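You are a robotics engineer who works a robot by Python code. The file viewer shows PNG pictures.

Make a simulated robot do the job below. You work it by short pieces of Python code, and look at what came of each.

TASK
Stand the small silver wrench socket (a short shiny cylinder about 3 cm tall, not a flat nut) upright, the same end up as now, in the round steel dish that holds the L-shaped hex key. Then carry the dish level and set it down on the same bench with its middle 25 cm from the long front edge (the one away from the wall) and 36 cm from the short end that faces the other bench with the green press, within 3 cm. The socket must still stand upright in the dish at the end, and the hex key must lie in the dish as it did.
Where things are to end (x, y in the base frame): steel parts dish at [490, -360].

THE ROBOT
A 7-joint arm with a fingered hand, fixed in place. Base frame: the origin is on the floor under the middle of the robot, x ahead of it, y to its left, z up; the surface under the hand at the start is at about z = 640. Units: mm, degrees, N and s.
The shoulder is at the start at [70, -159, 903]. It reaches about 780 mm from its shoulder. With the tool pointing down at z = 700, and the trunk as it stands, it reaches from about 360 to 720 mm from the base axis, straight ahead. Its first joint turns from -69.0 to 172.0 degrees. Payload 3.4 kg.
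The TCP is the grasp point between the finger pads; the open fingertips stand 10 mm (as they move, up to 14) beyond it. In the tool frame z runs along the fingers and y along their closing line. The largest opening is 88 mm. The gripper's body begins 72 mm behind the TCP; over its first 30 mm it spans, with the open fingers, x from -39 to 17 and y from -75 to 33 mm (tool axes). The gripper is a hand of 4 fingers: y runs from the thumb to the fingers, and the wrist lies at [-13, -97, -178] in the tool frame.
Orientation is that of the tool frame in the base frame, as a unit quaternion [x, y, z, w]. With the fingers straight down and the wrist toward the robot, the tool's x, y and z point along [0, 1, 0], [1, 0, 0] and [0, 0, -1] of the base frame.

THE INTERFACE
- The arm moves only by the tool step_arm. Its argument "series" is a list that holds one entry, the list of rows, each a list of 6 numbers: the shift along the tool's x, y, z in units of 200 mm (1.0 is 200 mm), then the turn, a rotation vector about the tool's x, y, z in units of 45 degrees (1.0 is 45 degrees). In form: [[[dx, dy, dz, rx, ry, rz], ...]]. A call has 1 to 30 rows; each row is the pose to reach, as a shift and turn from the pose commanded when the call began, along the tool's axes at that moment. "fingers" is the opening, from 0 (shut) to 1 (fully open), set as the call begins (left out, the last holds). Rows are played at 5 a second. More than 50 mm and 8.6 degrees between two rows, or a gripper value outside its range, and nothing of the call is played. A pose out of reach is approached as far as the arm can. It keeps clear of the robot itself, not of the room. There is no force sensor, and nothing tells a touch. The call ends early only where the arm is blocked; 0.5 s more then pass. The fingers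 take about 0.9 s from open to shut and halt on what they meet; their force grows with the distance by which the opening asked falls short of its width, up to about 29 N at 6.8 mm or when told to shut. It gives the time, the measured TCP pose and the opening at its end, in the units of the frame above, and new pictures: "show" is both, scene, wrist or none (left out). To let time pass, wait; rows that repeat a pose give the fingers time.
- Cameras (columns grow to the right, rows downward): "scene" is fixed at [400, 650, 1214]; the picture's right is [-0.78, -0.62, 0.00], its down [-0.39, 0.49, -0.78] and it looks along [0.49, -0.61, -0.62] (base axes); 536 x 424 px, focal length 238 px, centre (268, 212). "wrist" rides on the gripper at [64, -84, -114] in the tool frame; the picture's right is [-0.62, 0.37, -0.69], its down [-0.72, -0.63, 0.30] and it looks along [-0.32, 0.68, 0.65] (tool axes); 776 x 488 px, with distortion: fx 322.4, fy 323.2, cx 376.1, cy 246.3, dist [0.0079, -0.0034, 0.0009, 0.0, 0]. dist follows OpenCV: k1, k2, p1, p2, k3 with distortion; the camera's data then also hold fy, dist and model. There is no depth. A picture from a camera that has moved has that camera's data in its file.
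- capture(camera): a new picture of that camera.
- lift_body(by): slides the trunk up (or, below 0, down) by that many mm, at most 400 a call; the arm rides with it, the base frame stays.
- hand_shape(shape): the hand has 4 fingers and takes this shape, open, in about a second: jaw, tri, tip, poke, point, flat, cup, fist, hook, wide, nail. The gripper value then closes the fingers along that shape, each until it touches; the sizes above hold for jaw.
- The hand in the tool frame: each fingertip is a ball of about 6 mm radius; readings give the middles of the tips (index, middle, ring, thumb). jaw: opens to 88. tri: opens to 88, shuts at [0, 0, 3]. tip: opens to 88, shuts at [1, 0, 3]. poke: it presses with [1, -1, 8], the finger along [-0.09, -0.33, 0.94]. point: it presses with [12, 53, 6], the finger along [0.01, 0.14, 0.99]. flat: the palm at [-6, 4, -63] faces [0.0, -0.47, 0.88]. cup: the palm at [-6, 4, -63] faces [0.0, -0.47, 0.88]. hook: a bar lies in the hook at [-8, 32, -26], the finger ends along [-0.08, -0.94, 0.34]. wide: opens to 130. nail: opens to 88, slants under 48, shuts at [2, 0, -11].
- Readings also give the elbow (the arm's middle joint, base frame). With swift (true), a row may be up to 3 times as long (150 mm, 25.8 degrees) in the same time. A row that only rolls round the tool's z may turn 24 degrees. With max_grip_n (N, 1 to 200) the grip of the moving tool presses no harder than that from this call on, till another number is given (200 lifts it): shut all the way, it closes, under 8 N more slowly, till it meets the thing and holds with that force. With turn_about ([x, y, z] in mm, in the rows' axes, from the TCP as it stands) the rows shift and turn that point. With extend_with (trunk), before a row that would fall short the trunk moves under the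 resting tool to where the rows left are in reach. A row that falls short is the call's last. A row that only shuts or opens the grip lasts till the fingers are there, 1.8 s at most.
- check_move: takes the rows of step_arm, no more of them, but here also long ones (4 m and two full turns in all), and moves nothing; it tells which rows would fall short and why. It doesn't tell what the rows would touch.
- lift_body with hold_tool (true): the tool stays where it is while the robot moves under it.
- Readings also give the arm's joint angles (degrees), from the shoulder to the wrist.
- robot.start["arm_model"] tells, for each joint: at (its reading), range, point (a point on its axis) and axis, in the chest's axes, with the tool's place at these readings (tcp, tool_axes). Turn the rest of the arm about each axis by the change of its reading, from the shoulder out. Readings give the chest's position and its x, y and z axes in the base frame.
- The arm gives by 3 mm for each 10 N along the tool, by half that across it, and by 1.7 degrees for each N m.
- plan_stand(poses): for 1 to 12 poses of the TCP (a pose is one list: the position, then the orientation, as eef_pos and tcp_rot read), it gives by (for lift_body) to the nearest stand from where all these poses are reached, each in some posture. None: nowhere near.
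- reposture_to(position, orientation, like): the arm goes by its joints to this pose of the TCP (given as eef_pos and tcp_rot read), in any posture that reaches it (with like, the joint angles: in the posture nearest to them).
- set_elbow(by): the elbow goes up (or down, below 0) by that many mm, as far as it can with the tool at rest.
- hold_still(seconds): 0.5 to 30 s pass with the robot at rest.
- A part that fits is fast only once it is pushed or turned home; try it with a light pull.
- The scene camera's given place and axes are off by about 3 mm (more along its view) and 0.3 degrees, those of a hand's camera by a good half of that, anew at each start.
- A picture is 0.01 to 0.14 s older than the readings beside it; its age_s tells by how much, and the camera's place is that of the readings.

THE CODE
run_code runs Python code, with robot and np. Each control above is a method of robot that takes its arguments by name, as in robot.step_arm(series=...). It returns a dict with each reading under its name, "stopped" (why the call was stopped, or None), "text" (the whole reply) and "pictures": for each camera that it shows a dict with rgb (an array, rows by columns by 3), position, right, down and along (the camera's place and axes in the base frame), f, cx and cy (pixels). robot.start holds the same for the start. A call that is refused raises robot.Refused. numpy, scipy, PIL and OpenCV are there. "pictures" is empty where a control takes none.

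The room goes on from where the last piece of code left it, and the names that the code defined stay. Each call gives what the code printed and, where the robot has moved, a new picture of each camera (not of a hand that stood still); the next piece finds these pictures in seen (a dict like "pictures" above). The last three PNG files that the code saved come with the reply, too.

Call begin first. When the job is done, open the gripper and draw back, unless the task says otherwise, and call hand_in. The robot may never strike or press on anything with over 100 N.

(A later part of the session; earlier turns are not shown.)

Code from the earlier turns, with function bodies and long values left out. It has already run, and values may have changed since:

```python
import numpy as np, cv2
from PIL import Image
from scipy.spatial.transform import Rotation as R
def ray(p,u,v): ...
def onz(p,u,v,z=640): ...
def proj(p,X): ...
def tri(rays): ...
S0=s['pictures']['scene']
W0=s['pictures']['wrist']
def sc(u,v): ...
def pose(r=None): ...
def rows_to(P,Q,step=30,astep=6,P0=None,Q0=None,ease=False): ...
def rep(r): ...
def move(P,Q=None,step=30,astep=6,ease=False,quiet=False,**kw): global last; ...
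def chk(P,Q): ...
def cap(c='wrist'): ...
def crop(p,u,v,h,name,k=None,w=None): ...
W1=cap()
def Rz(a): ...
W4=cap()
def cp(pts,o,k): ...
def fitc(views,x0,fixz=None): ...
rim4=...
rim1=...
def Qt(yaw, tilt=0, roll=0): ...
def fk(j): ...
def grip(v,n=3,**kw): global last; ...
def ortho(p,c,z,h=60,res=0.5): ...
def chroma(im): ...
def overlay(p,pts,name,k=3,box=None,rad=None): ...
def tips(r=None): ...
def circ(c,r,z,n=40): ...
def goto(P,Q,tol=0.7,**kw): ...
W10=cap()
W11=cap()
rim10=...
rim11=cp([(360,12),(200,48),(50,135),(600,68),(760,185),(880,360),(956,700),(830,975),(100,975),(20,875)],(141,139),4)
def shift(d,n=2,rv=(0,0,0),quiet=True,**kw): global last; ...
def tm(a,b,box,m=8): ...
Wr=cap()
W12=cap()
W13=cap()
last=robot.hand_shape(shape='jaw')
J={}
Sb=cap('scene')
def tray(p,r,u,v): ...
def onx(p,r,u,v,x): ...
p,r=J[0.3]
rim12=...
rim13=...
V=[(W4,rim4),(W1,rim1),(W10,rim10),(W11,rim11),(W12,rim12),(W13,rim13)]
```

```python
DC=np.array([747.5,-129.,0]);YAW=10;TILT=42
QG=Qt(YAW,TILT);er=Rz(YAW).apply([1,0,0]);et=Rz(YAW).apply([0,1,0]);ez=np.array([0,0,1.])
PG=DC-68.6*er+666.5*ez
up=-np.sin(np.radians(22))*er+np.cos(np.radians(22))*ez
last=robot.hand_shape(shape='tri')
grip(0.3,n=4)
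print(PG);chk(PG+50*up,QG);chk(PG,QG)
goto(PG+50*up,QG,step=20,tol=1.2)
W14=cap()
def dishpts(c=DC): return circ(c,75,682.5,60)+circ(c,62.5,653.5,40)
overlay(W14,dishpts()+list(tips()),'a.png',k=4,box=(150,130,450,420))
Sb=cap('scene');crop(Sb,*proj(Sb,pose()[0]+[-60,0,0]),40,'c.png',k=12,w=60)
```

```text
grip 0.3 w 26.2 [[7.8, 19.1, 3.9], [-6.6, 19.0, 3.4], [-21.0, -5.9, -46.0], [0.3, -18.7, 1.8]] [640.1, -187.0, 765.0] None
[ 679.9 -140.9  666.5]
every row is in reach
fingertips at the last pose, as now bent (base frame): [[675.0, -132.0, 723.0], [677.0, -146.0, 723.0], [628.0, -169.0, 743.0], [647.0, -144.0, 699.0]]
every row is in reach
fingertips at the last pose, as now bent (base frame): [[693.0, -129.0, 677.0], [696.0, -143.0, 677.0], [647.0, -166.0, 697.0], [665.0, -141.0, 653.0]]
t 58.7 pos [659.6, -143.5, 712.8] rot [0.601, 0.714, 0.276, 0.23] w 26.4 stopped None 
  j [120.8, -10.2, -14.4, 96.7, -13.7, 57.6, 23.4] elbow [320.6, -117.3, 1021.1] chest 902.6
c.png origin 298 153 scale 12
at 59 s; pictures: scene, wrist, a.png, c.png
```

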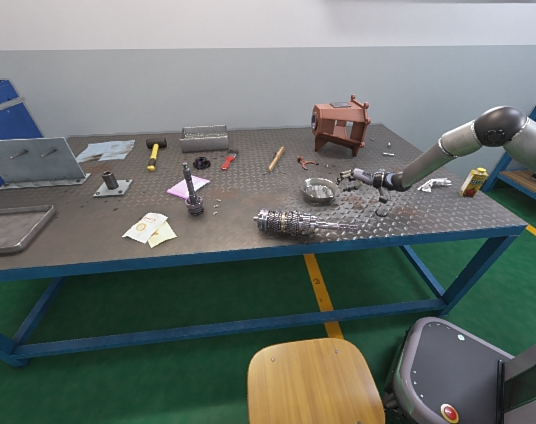

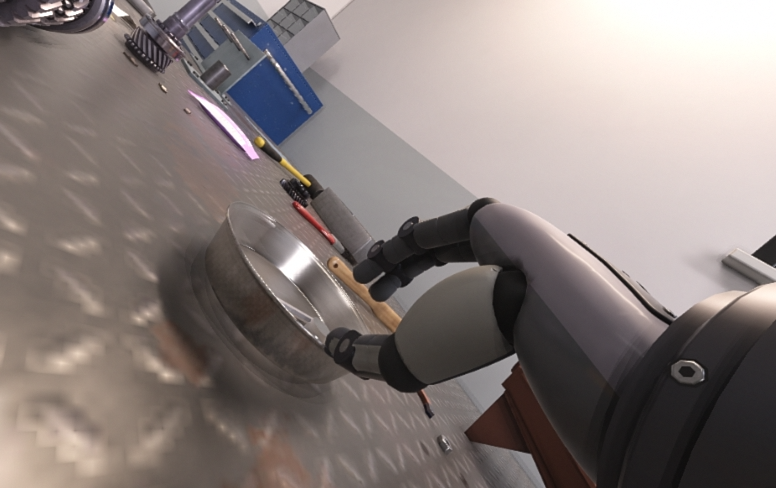

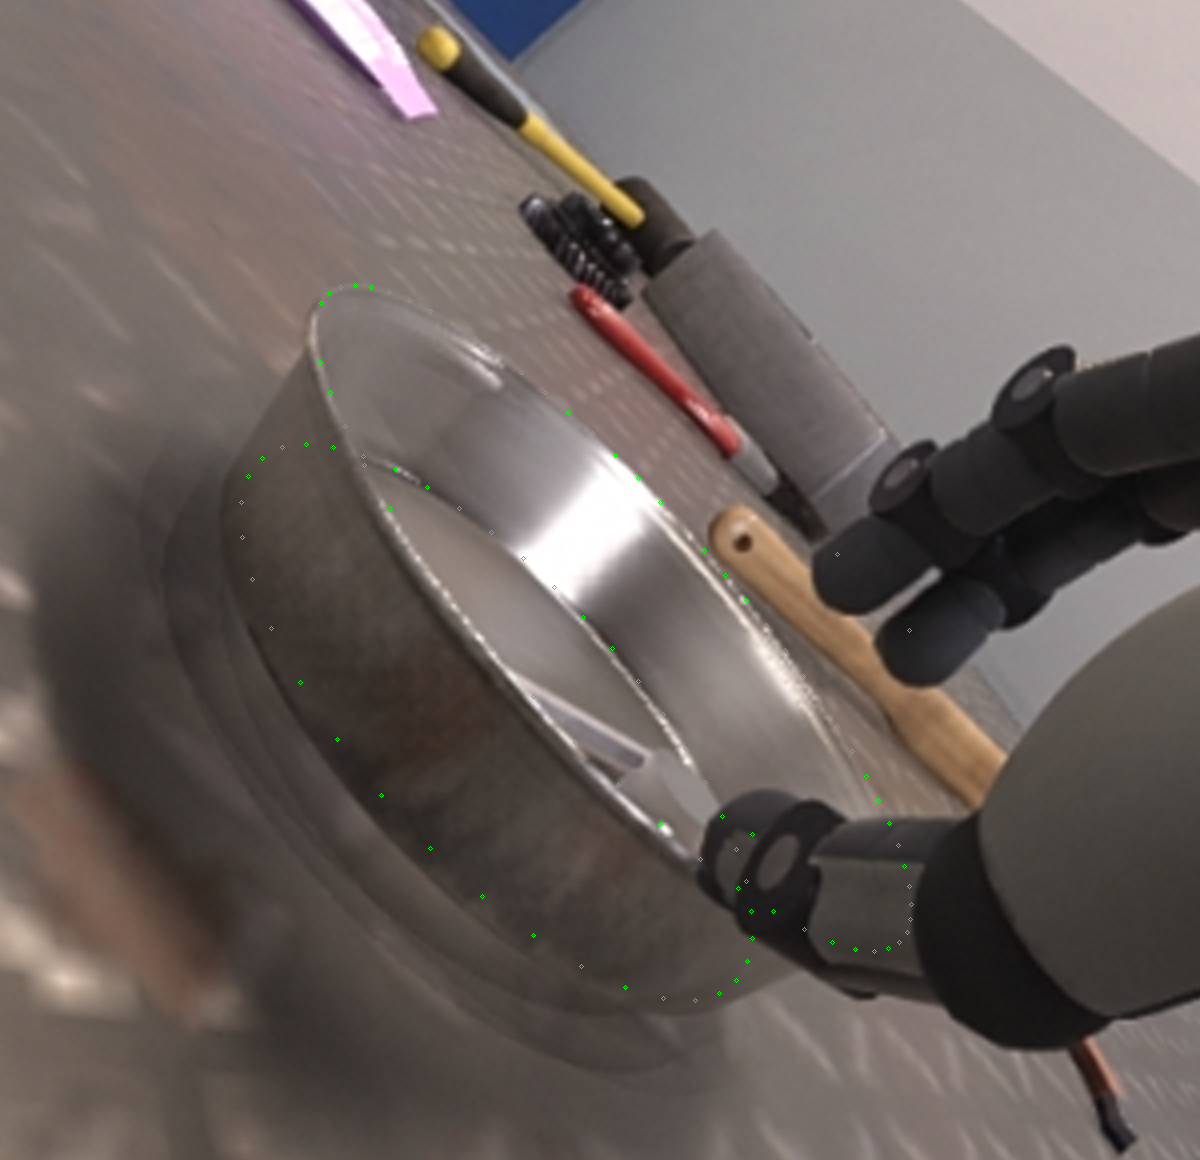

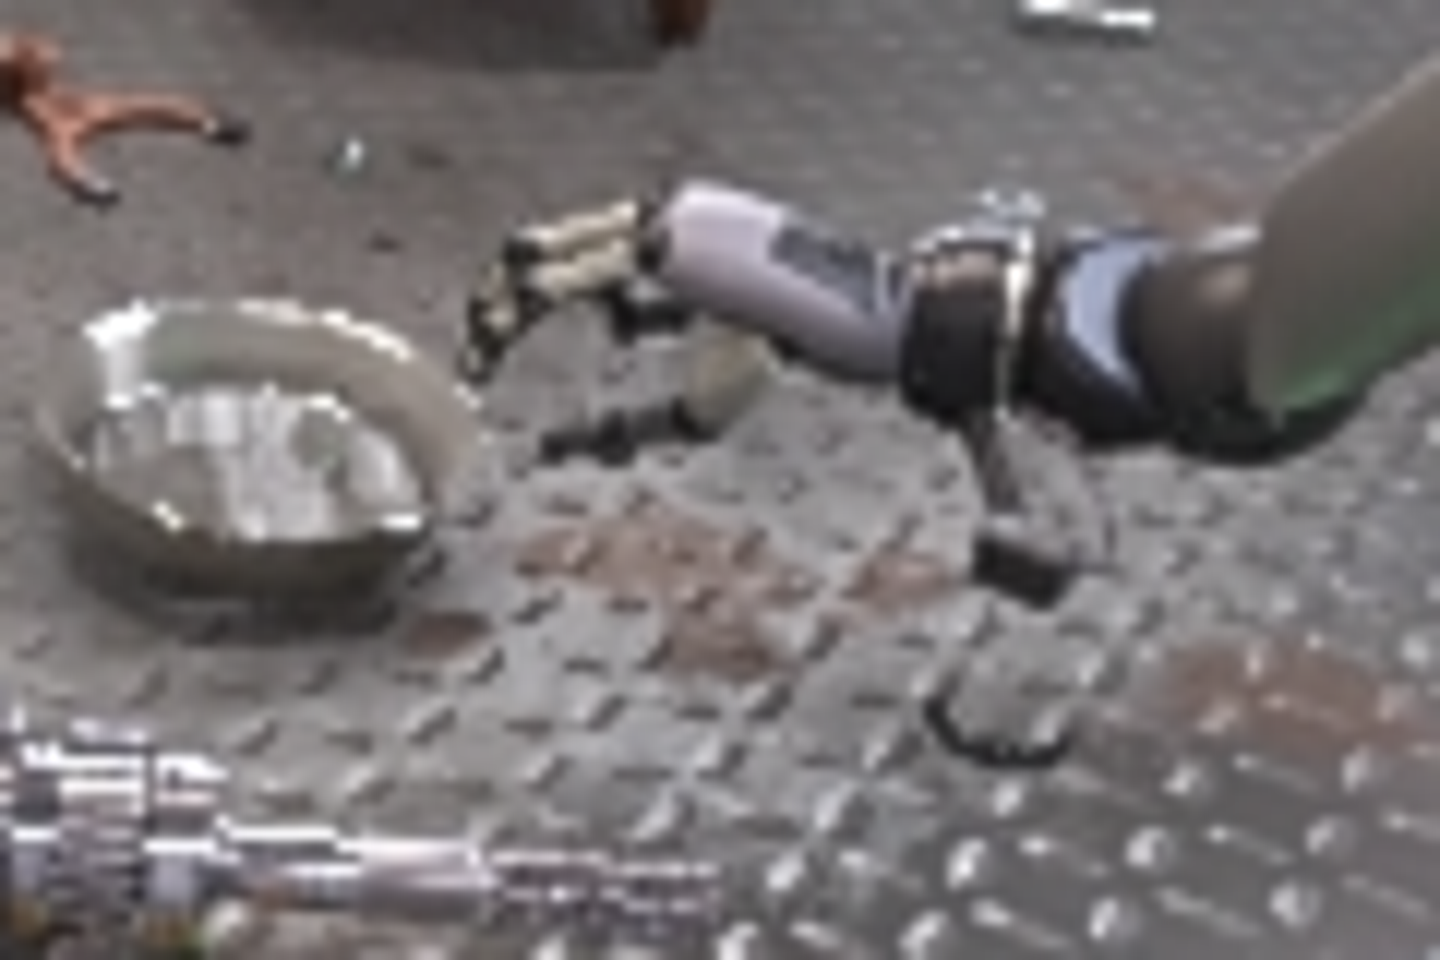

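```python
PG=DC-69.5*er+667*ez
move(PG+22*up,QG,step=7)
W15=cap()
print(tips())
move(PG,QG,step=5)
W16=cap();print(tips())
overlay(W15,dishpts(),'a.png',k=3,box=(150,130,450,420))
overlay(W16,dishpts()+list(tips()),'b.png',k=4,box=(170,100,470,420))
Sb=cap('scene');crop(Sb,*proj(Sb,pose()[0]+[-60,0,0]),40,'c.png',k=12,w=60)
```

```text
t 60.0 pos [673.5, -143.9, 686.8] rot [0.601, 0.715, 0.272, 0.23] w 26.4 stopped None 
  j [115.4, -9.3, -14.5, 90.8, -12.9, 56.5, 22.5] elbow [332.2, -120.9, 997.6] chest 902.6
[[ 688.8 -133.3  696.6]
 [ 690.8 -147.6  696.9]
 [ 642.6 -170.5  717.2]
 [ 660.9 -145.8  673. ]]
t 61.4 pos [677.2, -139.9, 667.7] rot [0.598, 0.717, 0.274, 0.23] w 26.4 stopped None 
  j [111.5, -9.0, -14.2, 87.3, -11.8, 57.2, 21.3] elbow [339.6, -124.7, 979.0] chest 902.6
[[ 692.3 -129.2  677.5]
 [ 694.5 -143.4  677.9]
 [ 646.4 -166.8  698. ]
 [ 664.6 -141.9  653.9]]
c.png origin 290 161 scale 12
at 61 s; pictures: scene, wrist, a.png, b.png, c.png
```

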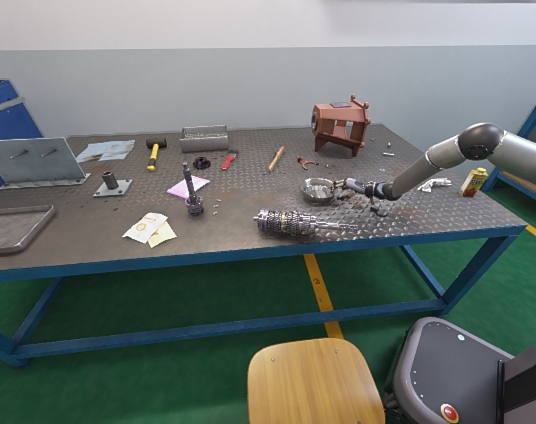

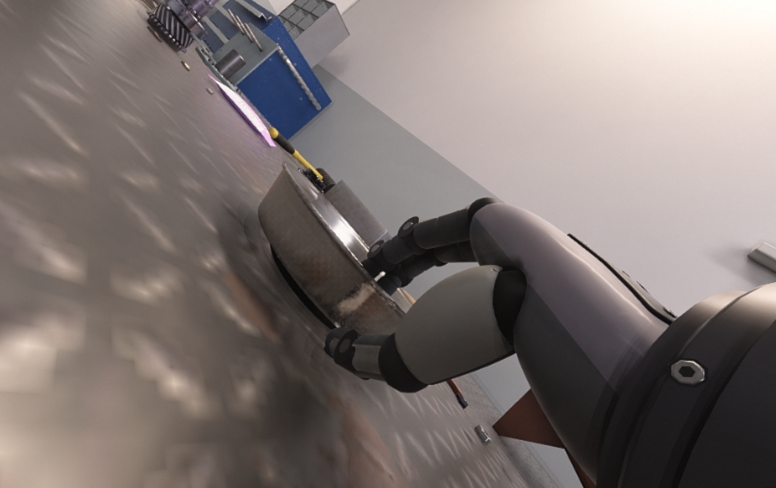

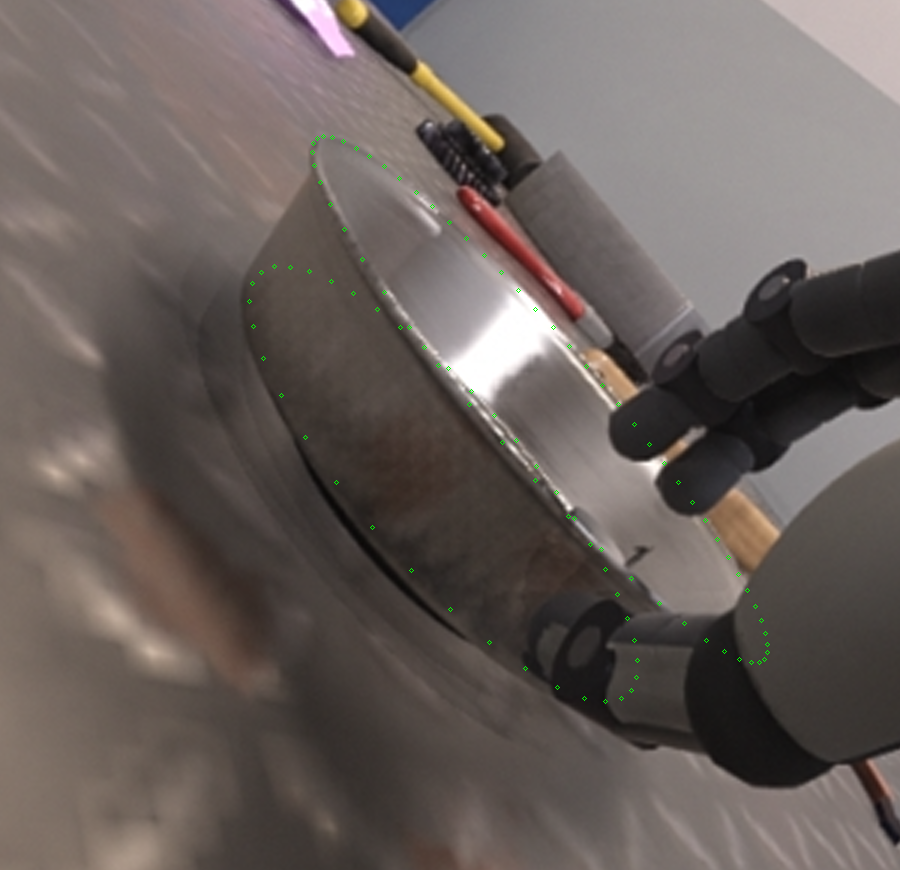

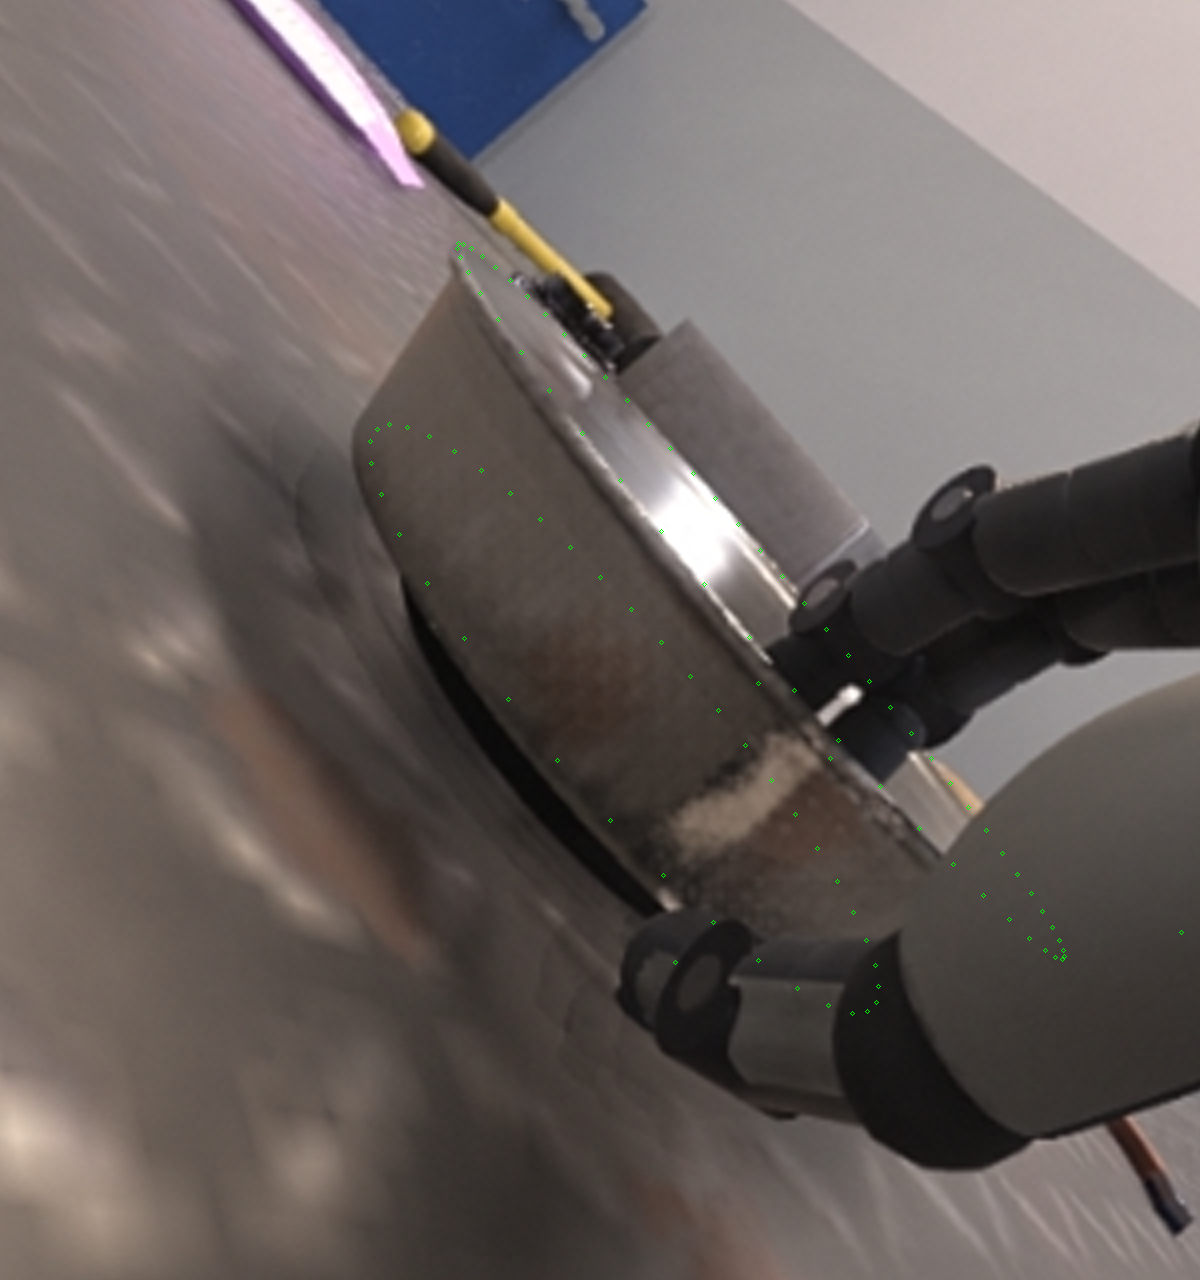

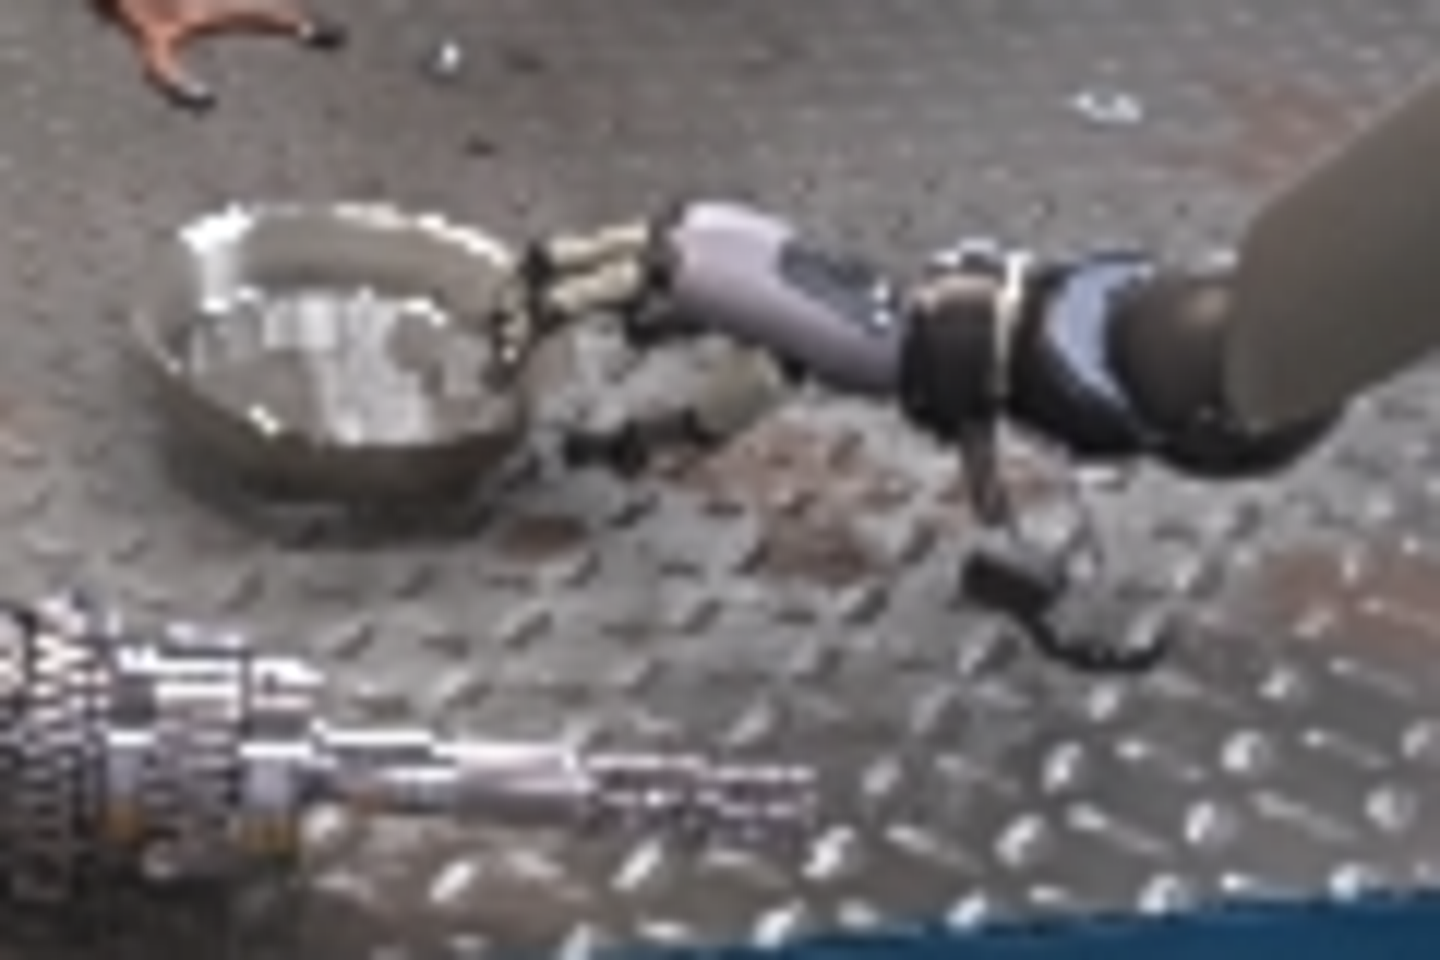

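```python
def strip(L,name,box=(240,140,440,400),k=3):
    Image.fromarray(np.hstack([Image.fromarray(d['rgb']).crop(box).resize(((box[2]-box[0])*k,(box[3]-box[1])*k),Image.BICUBIC) for d in L])).save(name)
L=[]
grip(0.17,n=3,max_grip_n=4);L.append(cap())
grip(0.10,n=3,max_grip_n=4);L.append(cap())
grip(0.0,n=6,max_grip_n=4);L.append(cap())
strip(L,'a.png')
for b in L: print('left tip',tm(W16,b,(275,157,300,185)),'left bottom',tm(W16,b,(252,195,272,230)),'base',tm(W16,b,(268,240,290,280)),'bg',tm(W16,b,(215,75,275,140)))
```

```text
grip 0.17 w 14.8 [[6.7, 13.6, 3.2], [-6.8, 13.3, 3.3], [-20.6, -6.1, -47.0], [0.1, -14.2, 2.9]] [677.3, -139.7, 667.8] None
grip 0.1 w 8.5 [[7.9, 10.5, 3.3], [-6.6, 11.0, 3.9], [-21.0, -5.9, -46.1], [-0.6, -10.0, 2.8]] [677.4, -139.7, 667.8] None
grip 0.0 w 1.5 [[6.6, 7.2, 2.6], [-5.4, 7.4, 3.9], [-20.9, -5.1, -51.9], [0.2, -5.6, 2.3]] [677.6, -140.3, 667.1] None
left tip (-0.5, 0.75, 0.97) left bottom (-0.5, 0.75, 1.0) base (-0.25, 0.75, 0.99) bg (-1.0, 0.75, 1.0)
left tip (-0.75, 0.75, 0.98) left bottom (-0.5, 1.0, 1.0) base (-0.25, 0.75, 0.99) bg (-1.0, 0.75, 1.0)
left tip (0.0, 0.25, 0.97) left bottom (0.0, 0.25, 1.0) base (0.0, 0.0, 1.0) bg (-0.75, 0.5, 1.0)
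at 66 s; pictures: scene, wrist, a.png
```

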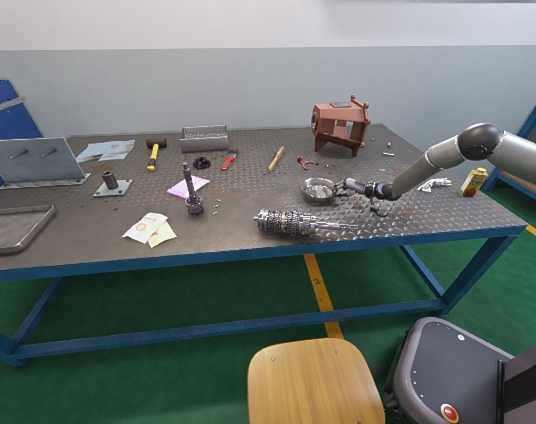

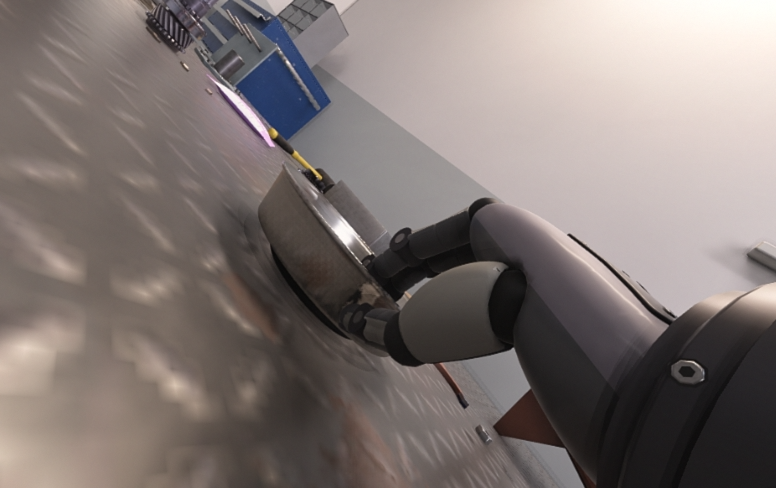

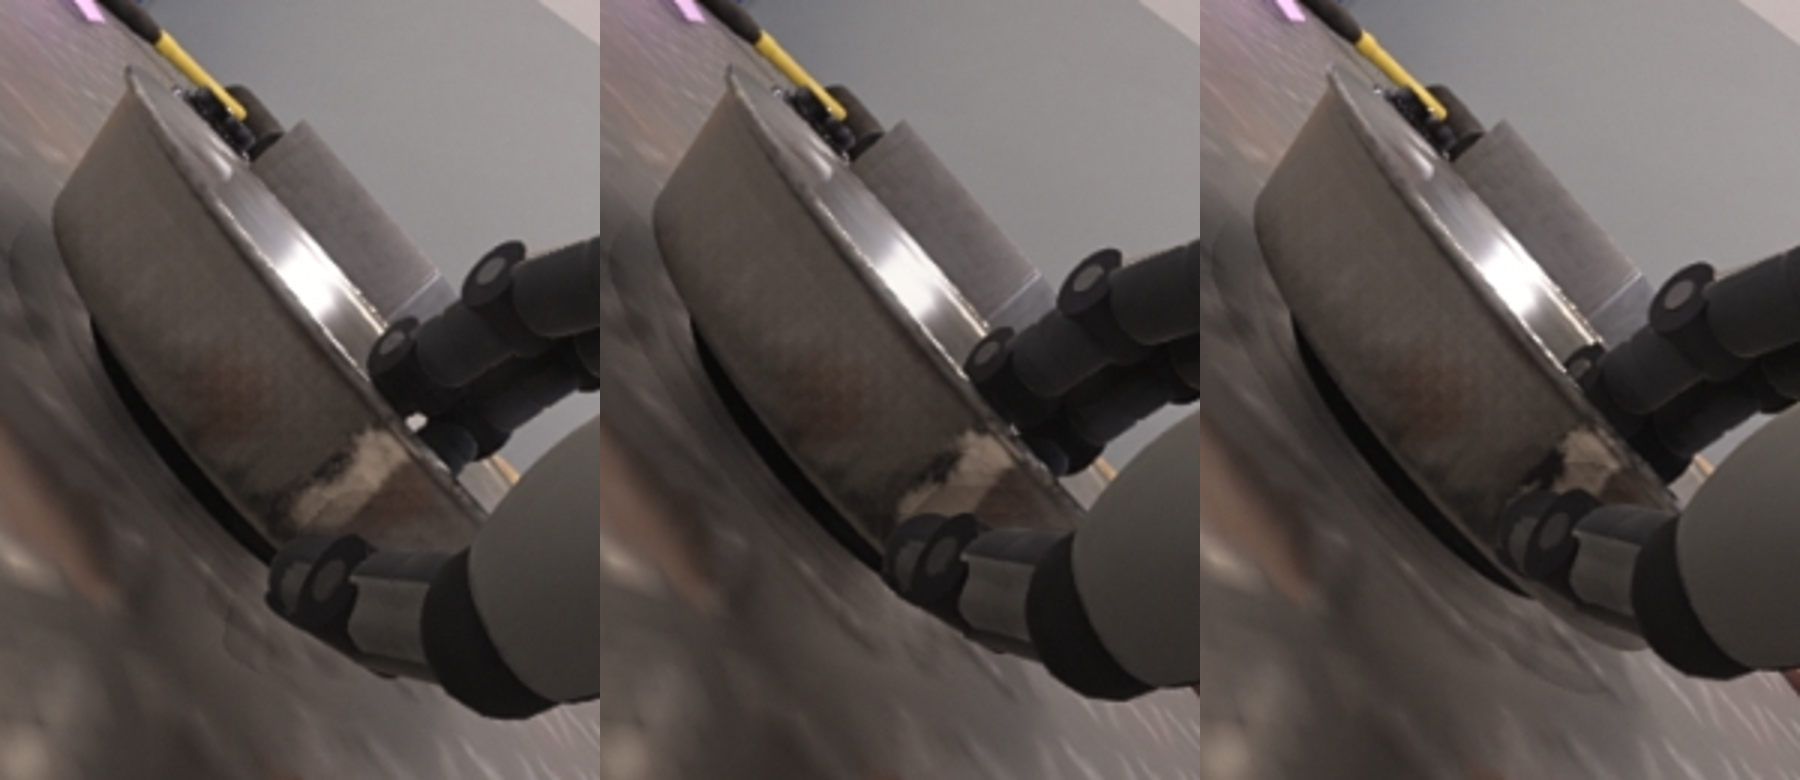

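```python
REF=L[-1];rREF=last
def feats(b,ref=None):
    ref=ref or REF
    print('  tip',tm(ref,b,(277,159,294,183),14),'lbot',tm(ref,b,(254,195,272,230),14),'rim',tm(ref,b,(305,195,350,245),14),'base',tm(ref,b,(268,240,290,280),14),'bg',tm(ref,b,(230,40,300,120),25))
L=[]
for F in (9,16,200):
    grip(0.0,n=4,max_grip_n=F);L.append(cap());feats(L[-1]);print(last['tcp_rot'])
strip(L,'a.png')
```

```text
grip 0.0 w 1.0 [[7.9, 6.2, 2.9], [-8.2, 6.1, 5.2], [-20.6, -3.9, -55.5], [0.6, -5.7, 2.0]] [677.4, -140.2, 667.0] None
  tip (0.0, -0.25, 0.95) lbot (0.25, 0.0, 1.0) rim (0.25, 0.0, 1.0) base (0.25, 0.0, 1.0) bg (0.25, 0.0, 1.0)
[0.598, 0.717, 0.276, 0.229]
grip 0.0 w 0.9 [[6.7, 6.2, 3.1], [-6.4, 6.2, 3.2], [-20.6, -3.9, -55.5], [0.0, -4.4, 0.5]] [677.1, -140.2, 666.8] None
  tip (0.5, -0.25, 0.96) lbot (0.75, -0.25, 1.0) rim (0.75, 0.0, 1.0) base (0.75, 0.25, 1.0) bg (0.75, 0.0, 0.99)
[0.599, 0.716, 0.275, 0.231]
grip 0.0 w 0.0 [[7.4, 6.1, 3.2], [-6.4, 6.2, 3.2], [-20.6, -3.9, -55.5], [0.5, -2.7, 0.3]] [677.4, -140.2, 667.5] None
  tip (0.25, -1.0, 0.97) lbot (0.5, -0.75, 1.0) rim (0.5, -0.75, 1.0) base (0.5, -0.5, 1.0) bg (0.5, -0.5, 0.99)
[0.599, 0.716, 0.275, 0.23]
at 69 s; pictures: scene, wrist, a.png
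```

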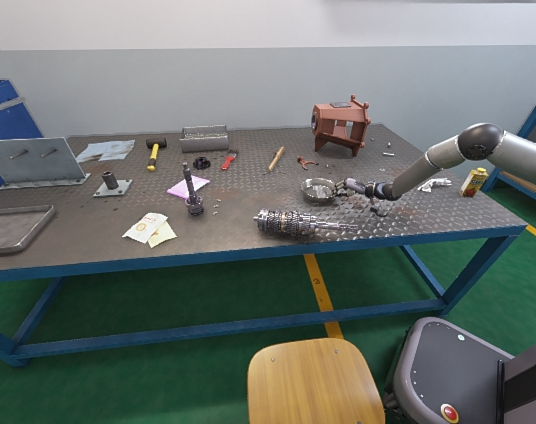

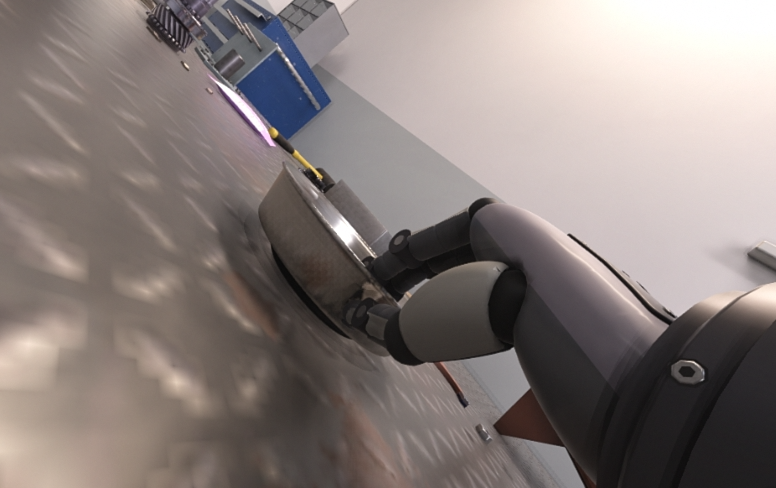

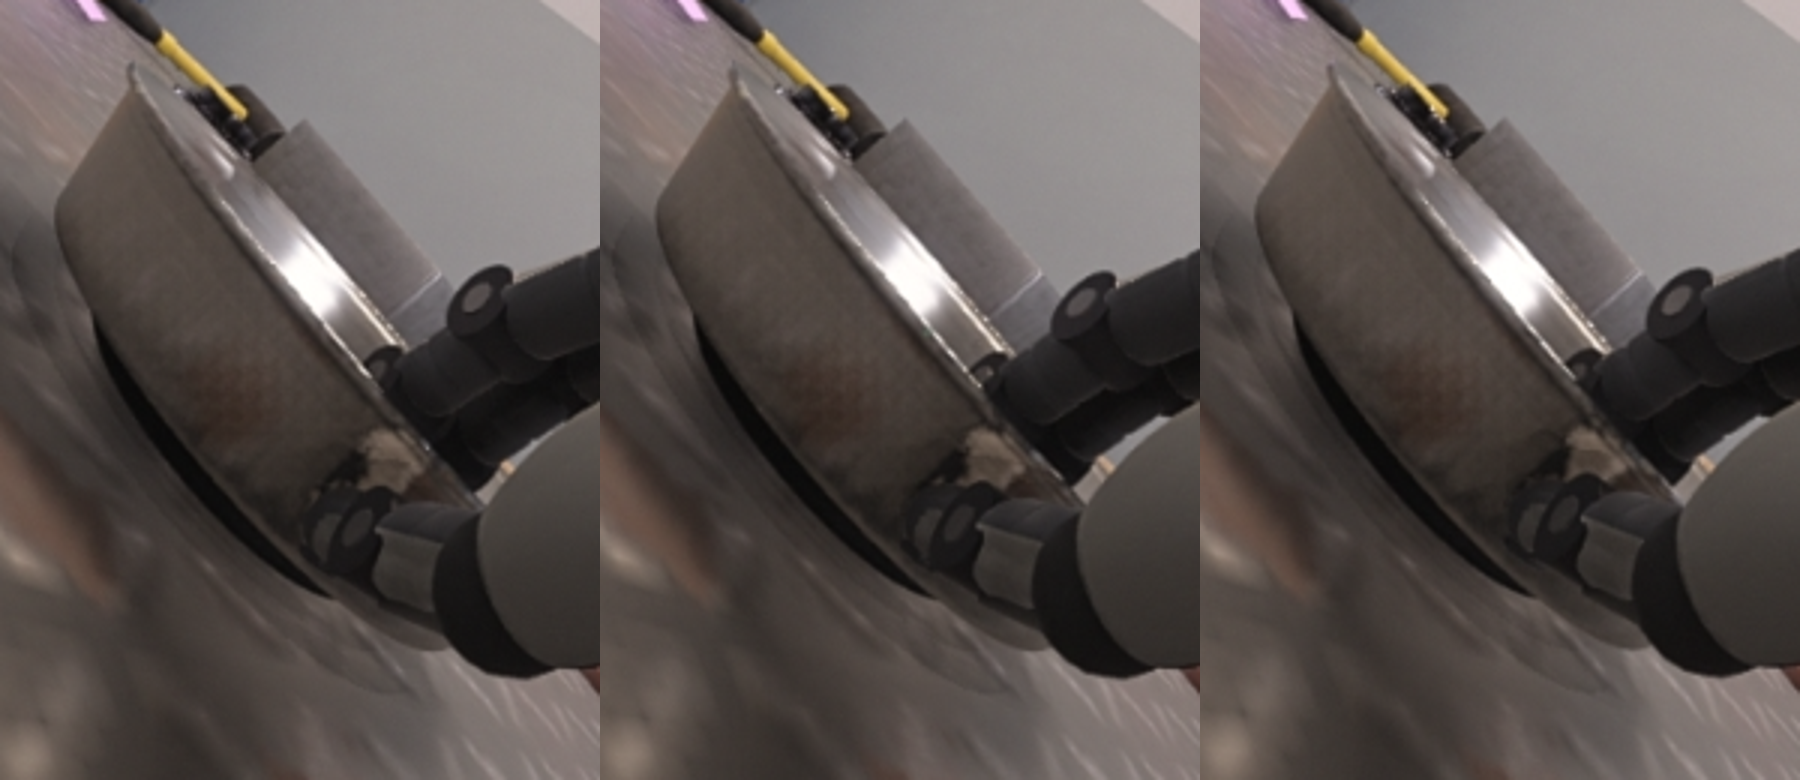

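```python
REF=L[-1];rREF=last
P0,Q0=pose()
# pixel shift of the rim's left tip for 1 degree of droop (far side down) and of roll
pts=np.array(circ(DC,75,682.5,360));uv=proj(REF,pts);i=np.argmin(uv[:,1]+0.6*uv[:,0]);print(i,uv[i])
for nm,ax in (('droop',et),('roll',er),('yaw',ez)):
    X=P0+R.from_rotvec(ax*np.radians(1)).apply(pts[i]-P0);print(nm,np.round(proj(REF,X)-uv[i],2))
L=[]
for k in range(3):
    shift([0,0,3],n=3);L.append(cap());print(last['eef_pos'],last['tcp_rot'],last['gripper_width'],last['fingertips']);feats(L[-1])
strip(L,'a.png')
```

```text
102 [284.5 159.6]
droop [-1.5  1.3]
roll [ 1.9 -1. ]
yaw [-1.6 -1.6]
[677.8, -139.5, 671.0] [0.599, 0.716, 0.275, 0.23] 0.0 [[7.4, 6.1, 3.2], [-6.4, 6.2, 3.2], [-20.6, -3.9, -55.5], [0.5, -2.7, 0.3]]
  tip (-1.0, 1.75, 0.94) lbot (-1.5, 1.75, 0.99) rim (0.0, 1.25, 0.9) base (-2.0, -0.5, 0.96) bg (-0.5, 0.75, 0.98)
[677.6, -139.5, 672.8] [0.598, 0.717, 0.275, 0.229] 0.0 [[7.4, 6.1, 3.2], [-6.4, 6.2, 3.2], [-20.6, -3.9, -55.5], [0.5, -2.7, 0.3]]
  tip (-2.0, 2.5, 0.92) lbot (-2.25, 3.25, 0.98) rim (0.0, 1.75, 0.82) base (-3.75, -1.25, 0.91) bg (-0.75, 1.25, 0.94)
[677.9, -140.0, 675.1] [0.598, 0.717, 0.275, 0.229] 0.0 [[7.4, 6.1, 3.2], [-6.4, 6.2, 3.2], [-20.6, -3.9, -55.5], [0.5, -2.7, 0.3]]
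  tip (-4.25, 2.75, 0.91) lbot (-5.25, 3.75, 0.97) rim (0.75, 3.25, 0.65) base (-6.75, -2.25, 0.84) bg (-1.5, 2.0, 0.9)
at 72 s; pictures: scene, wrist, a.png
```

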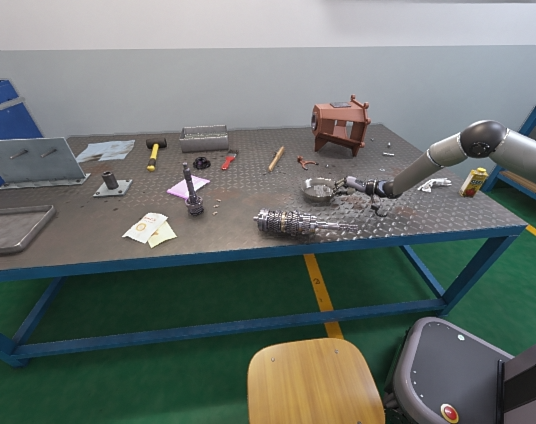

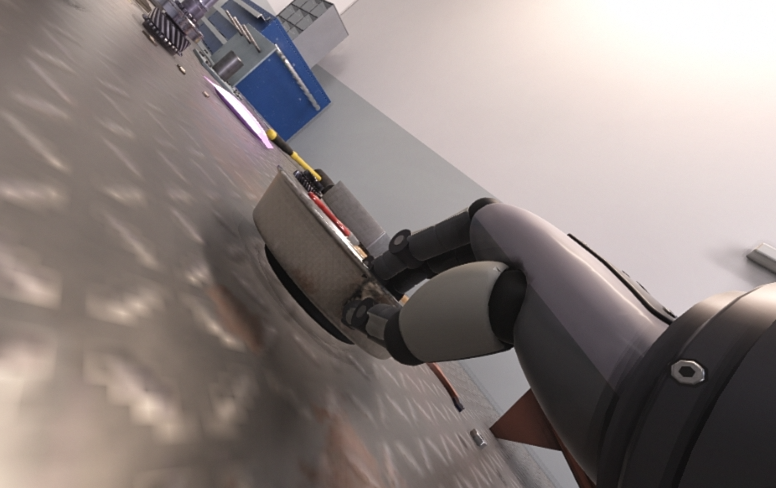

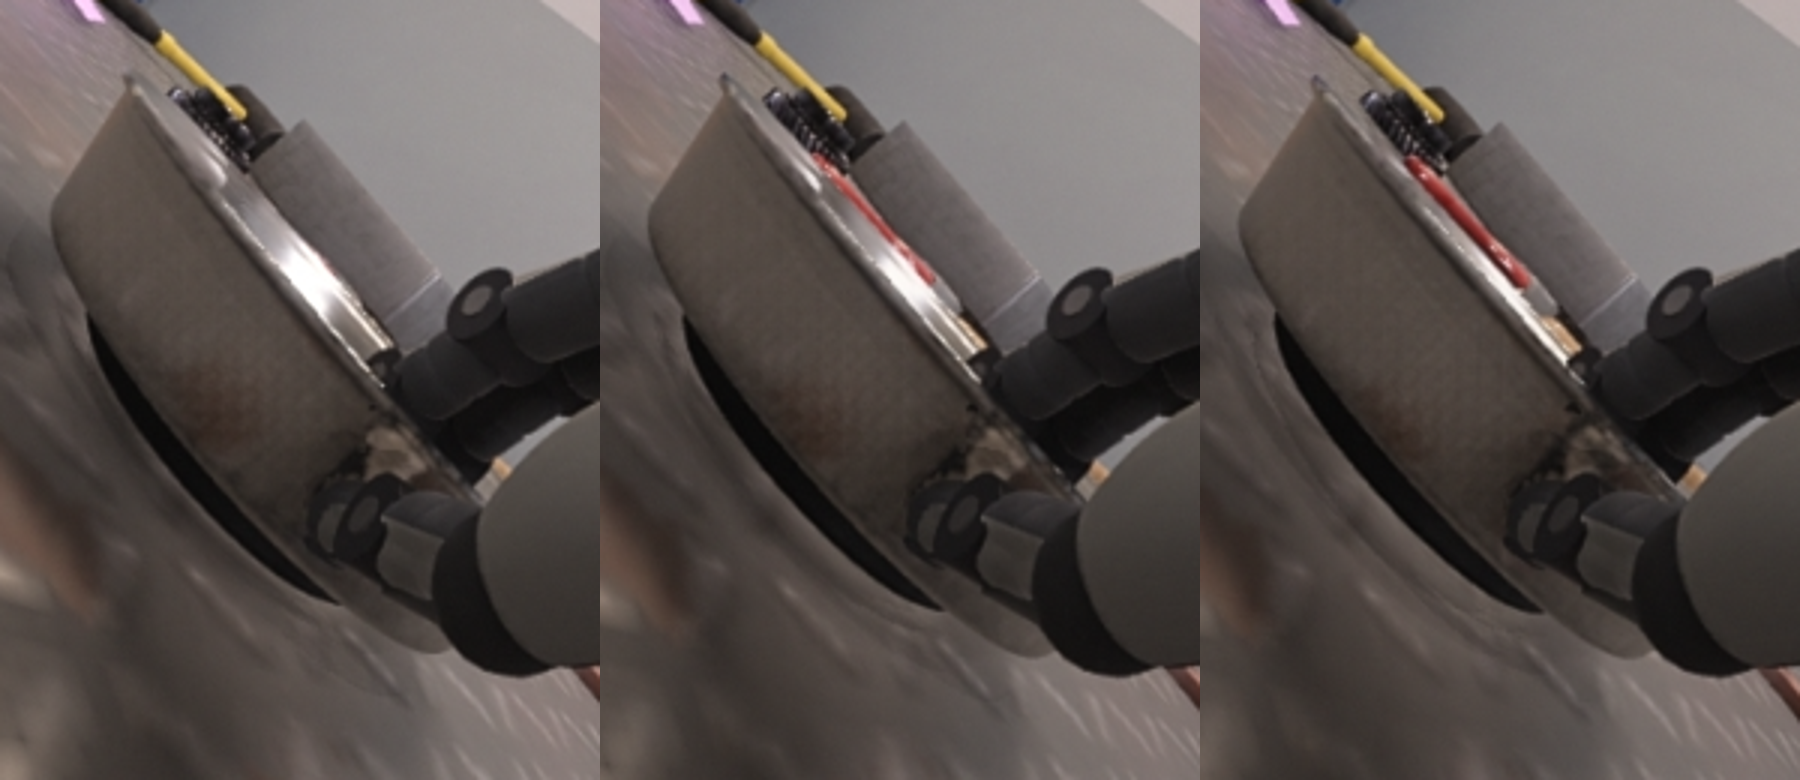

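```python
def tilt_of(q): 
    z=q.apply([0,0,1]);return np.degrees(np.arctan2(z@er,-z[2]))
def feats(b,ref=None):
    ref=ref or REF
    print('  tip',tm(ref,b,(277,159,294,183),22),'lbot',tm(ref,b,(254,195,272,230),22),'base',tm(ref,b,(268,240,290,280),22),'tilt',round(tilt_of(pose()[1]),1))
L=[]
for k in range(3):
    shift([0,0,0],n=3,rv=-2.0*et);L.append(cap());print(last['eef_pos'],last['gripper_width'],last['fingertips']);feats(L[-1])
strip(L,'a.png',box=(220,140,420,400))
Sb=cap('scene');crop(Sb,*proj(Sb,pose()[0]+[-60,0,0]),40,'c.png',k=12,w=60)
```

```text
[677.2, -140.9, 675.3] 0.0 [[8.9, 4.4, 2.9], [-8.4, 5.8, 3.7], [-20.6, -3.9, -55.5], [0.1, -3.5, 0.9]]
  tip (-11.5, 3.0, 0.86) lbot (-11.5, 5.5, 0.97) base (-12.5, -1.75, 0.82) tilt 43.5
[678.6, -138.6, 675.8] 0.0 [[8.9, 4.4, 2.9], [-8.4, 5.8, 3.7], [-20.6, -3.9, -55.5], [0.1, -3.5, 0.9]]
  tip (7.25, 10.25, 0.77) lbot (-18.5, 4.5, 0.97) base (-18.5, -2.5, 0.82) tilt 45.6
[677.6, -140.6, 676.2] 0.0 [[8.9, 4.4, 2.9], [-8.4, 5.8, 3.7], [-20.6, -3.9, -55.5], [0.1, -3.5, 0.9]]
  tip (16.25, 22.0, 0.61) lbot (-21.25, 4.25, 0.91) base (-22.0, -5.25, 0.71) tilt 47.5
c.png origin 291 159 scale 12
at 75 s; pictures: scene, wrist, a.png, c.png
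```

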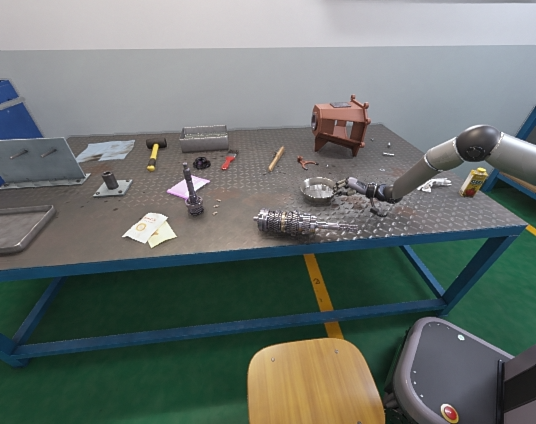

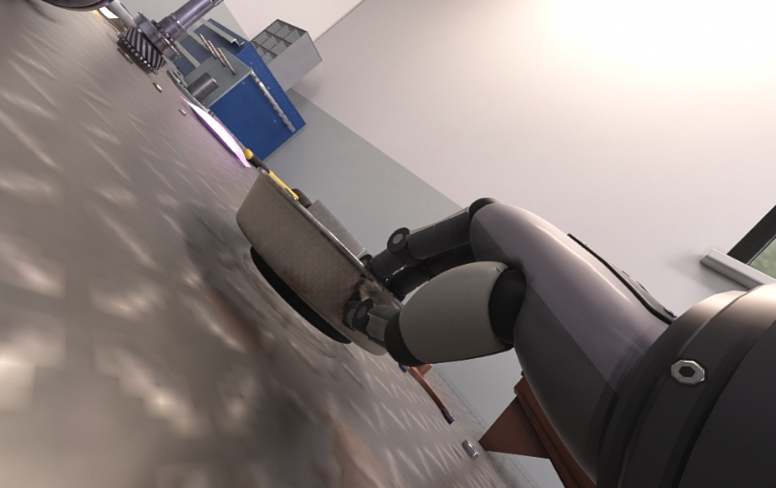

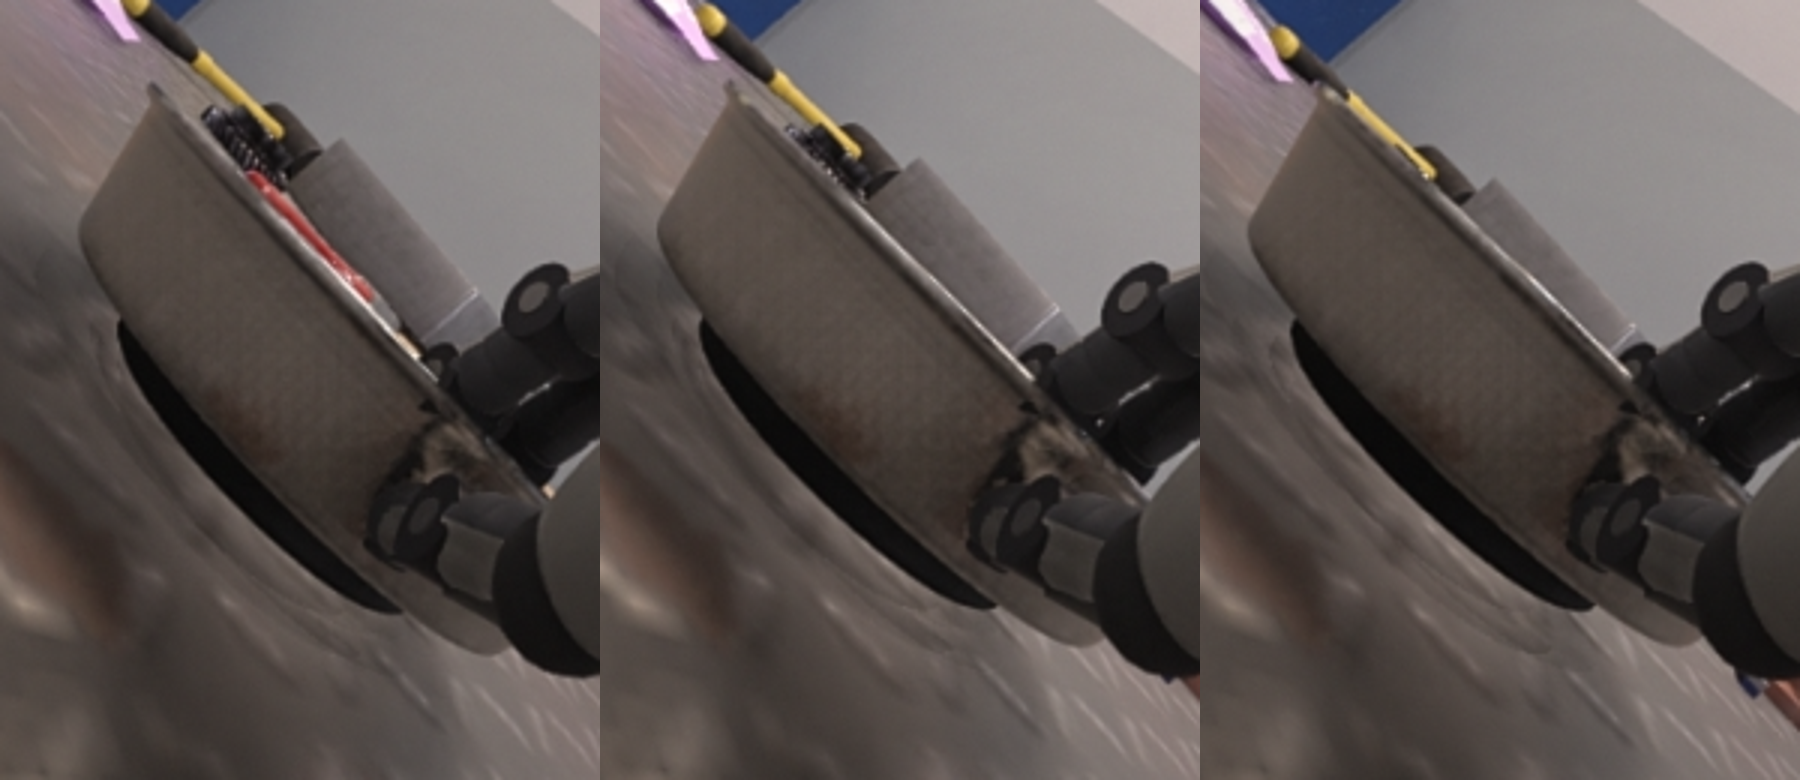

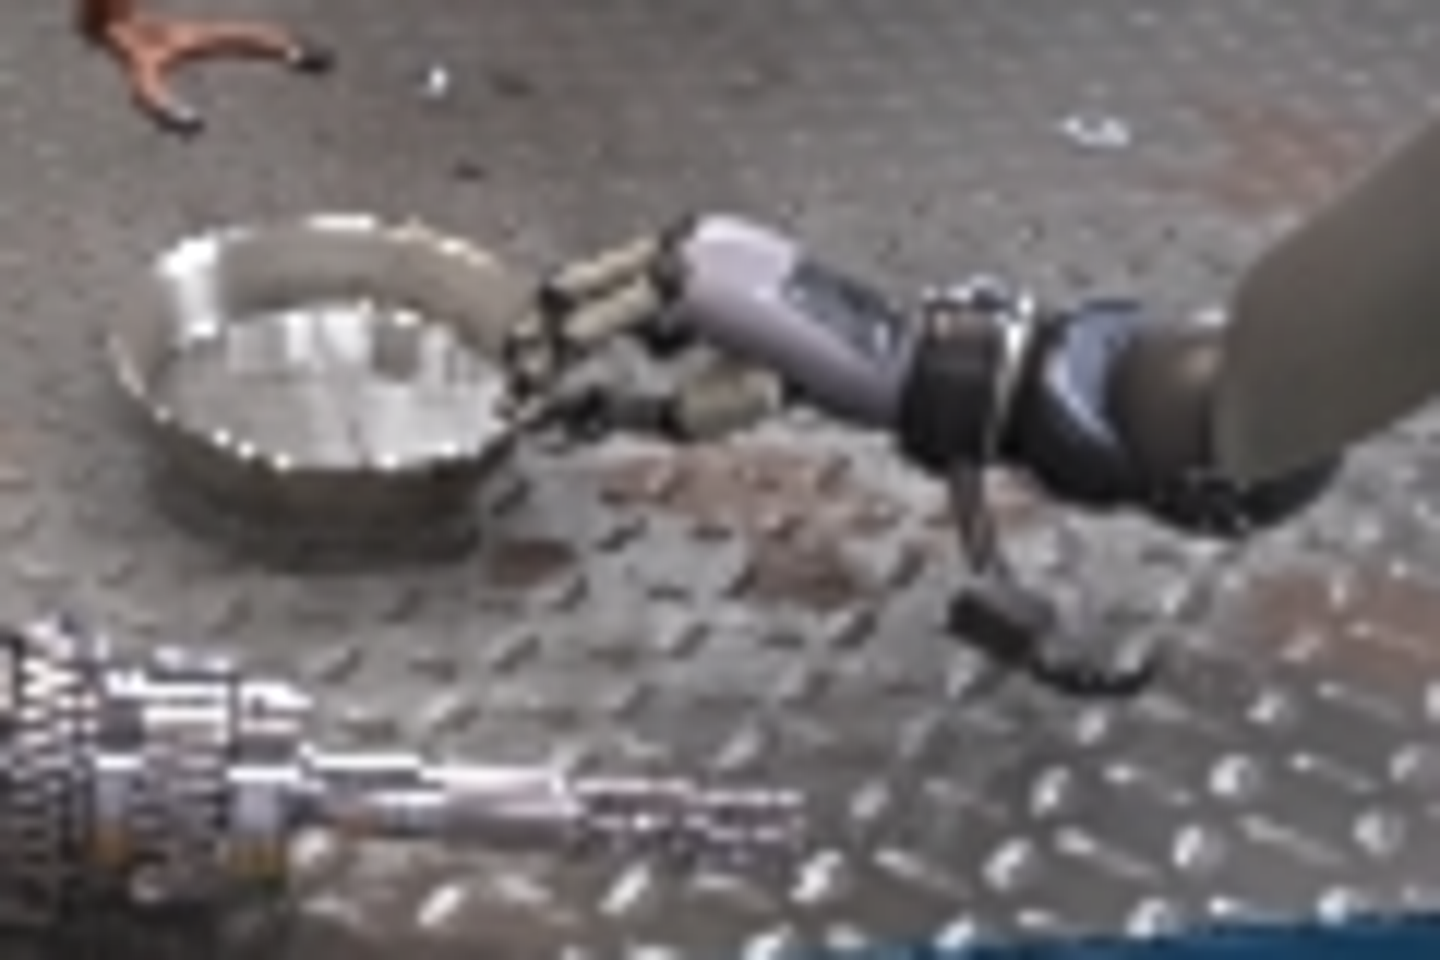

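```python
def big(p,name,box=(220,145,410,370),k=6,g=0.6):
    im=(255*(p['rgb']/255.)**g).astype(np.uint8)
    im=Image.fromarray(im).crop(box).resize(((box[2]-box[0])*k,(box[3]-box[1])*k),Image.BICUBIC);im.save(name)
big(REF,'a.png');big(L[-1],'b.png')
```

```text
at 75 s; pictures: a.png, b.png
```

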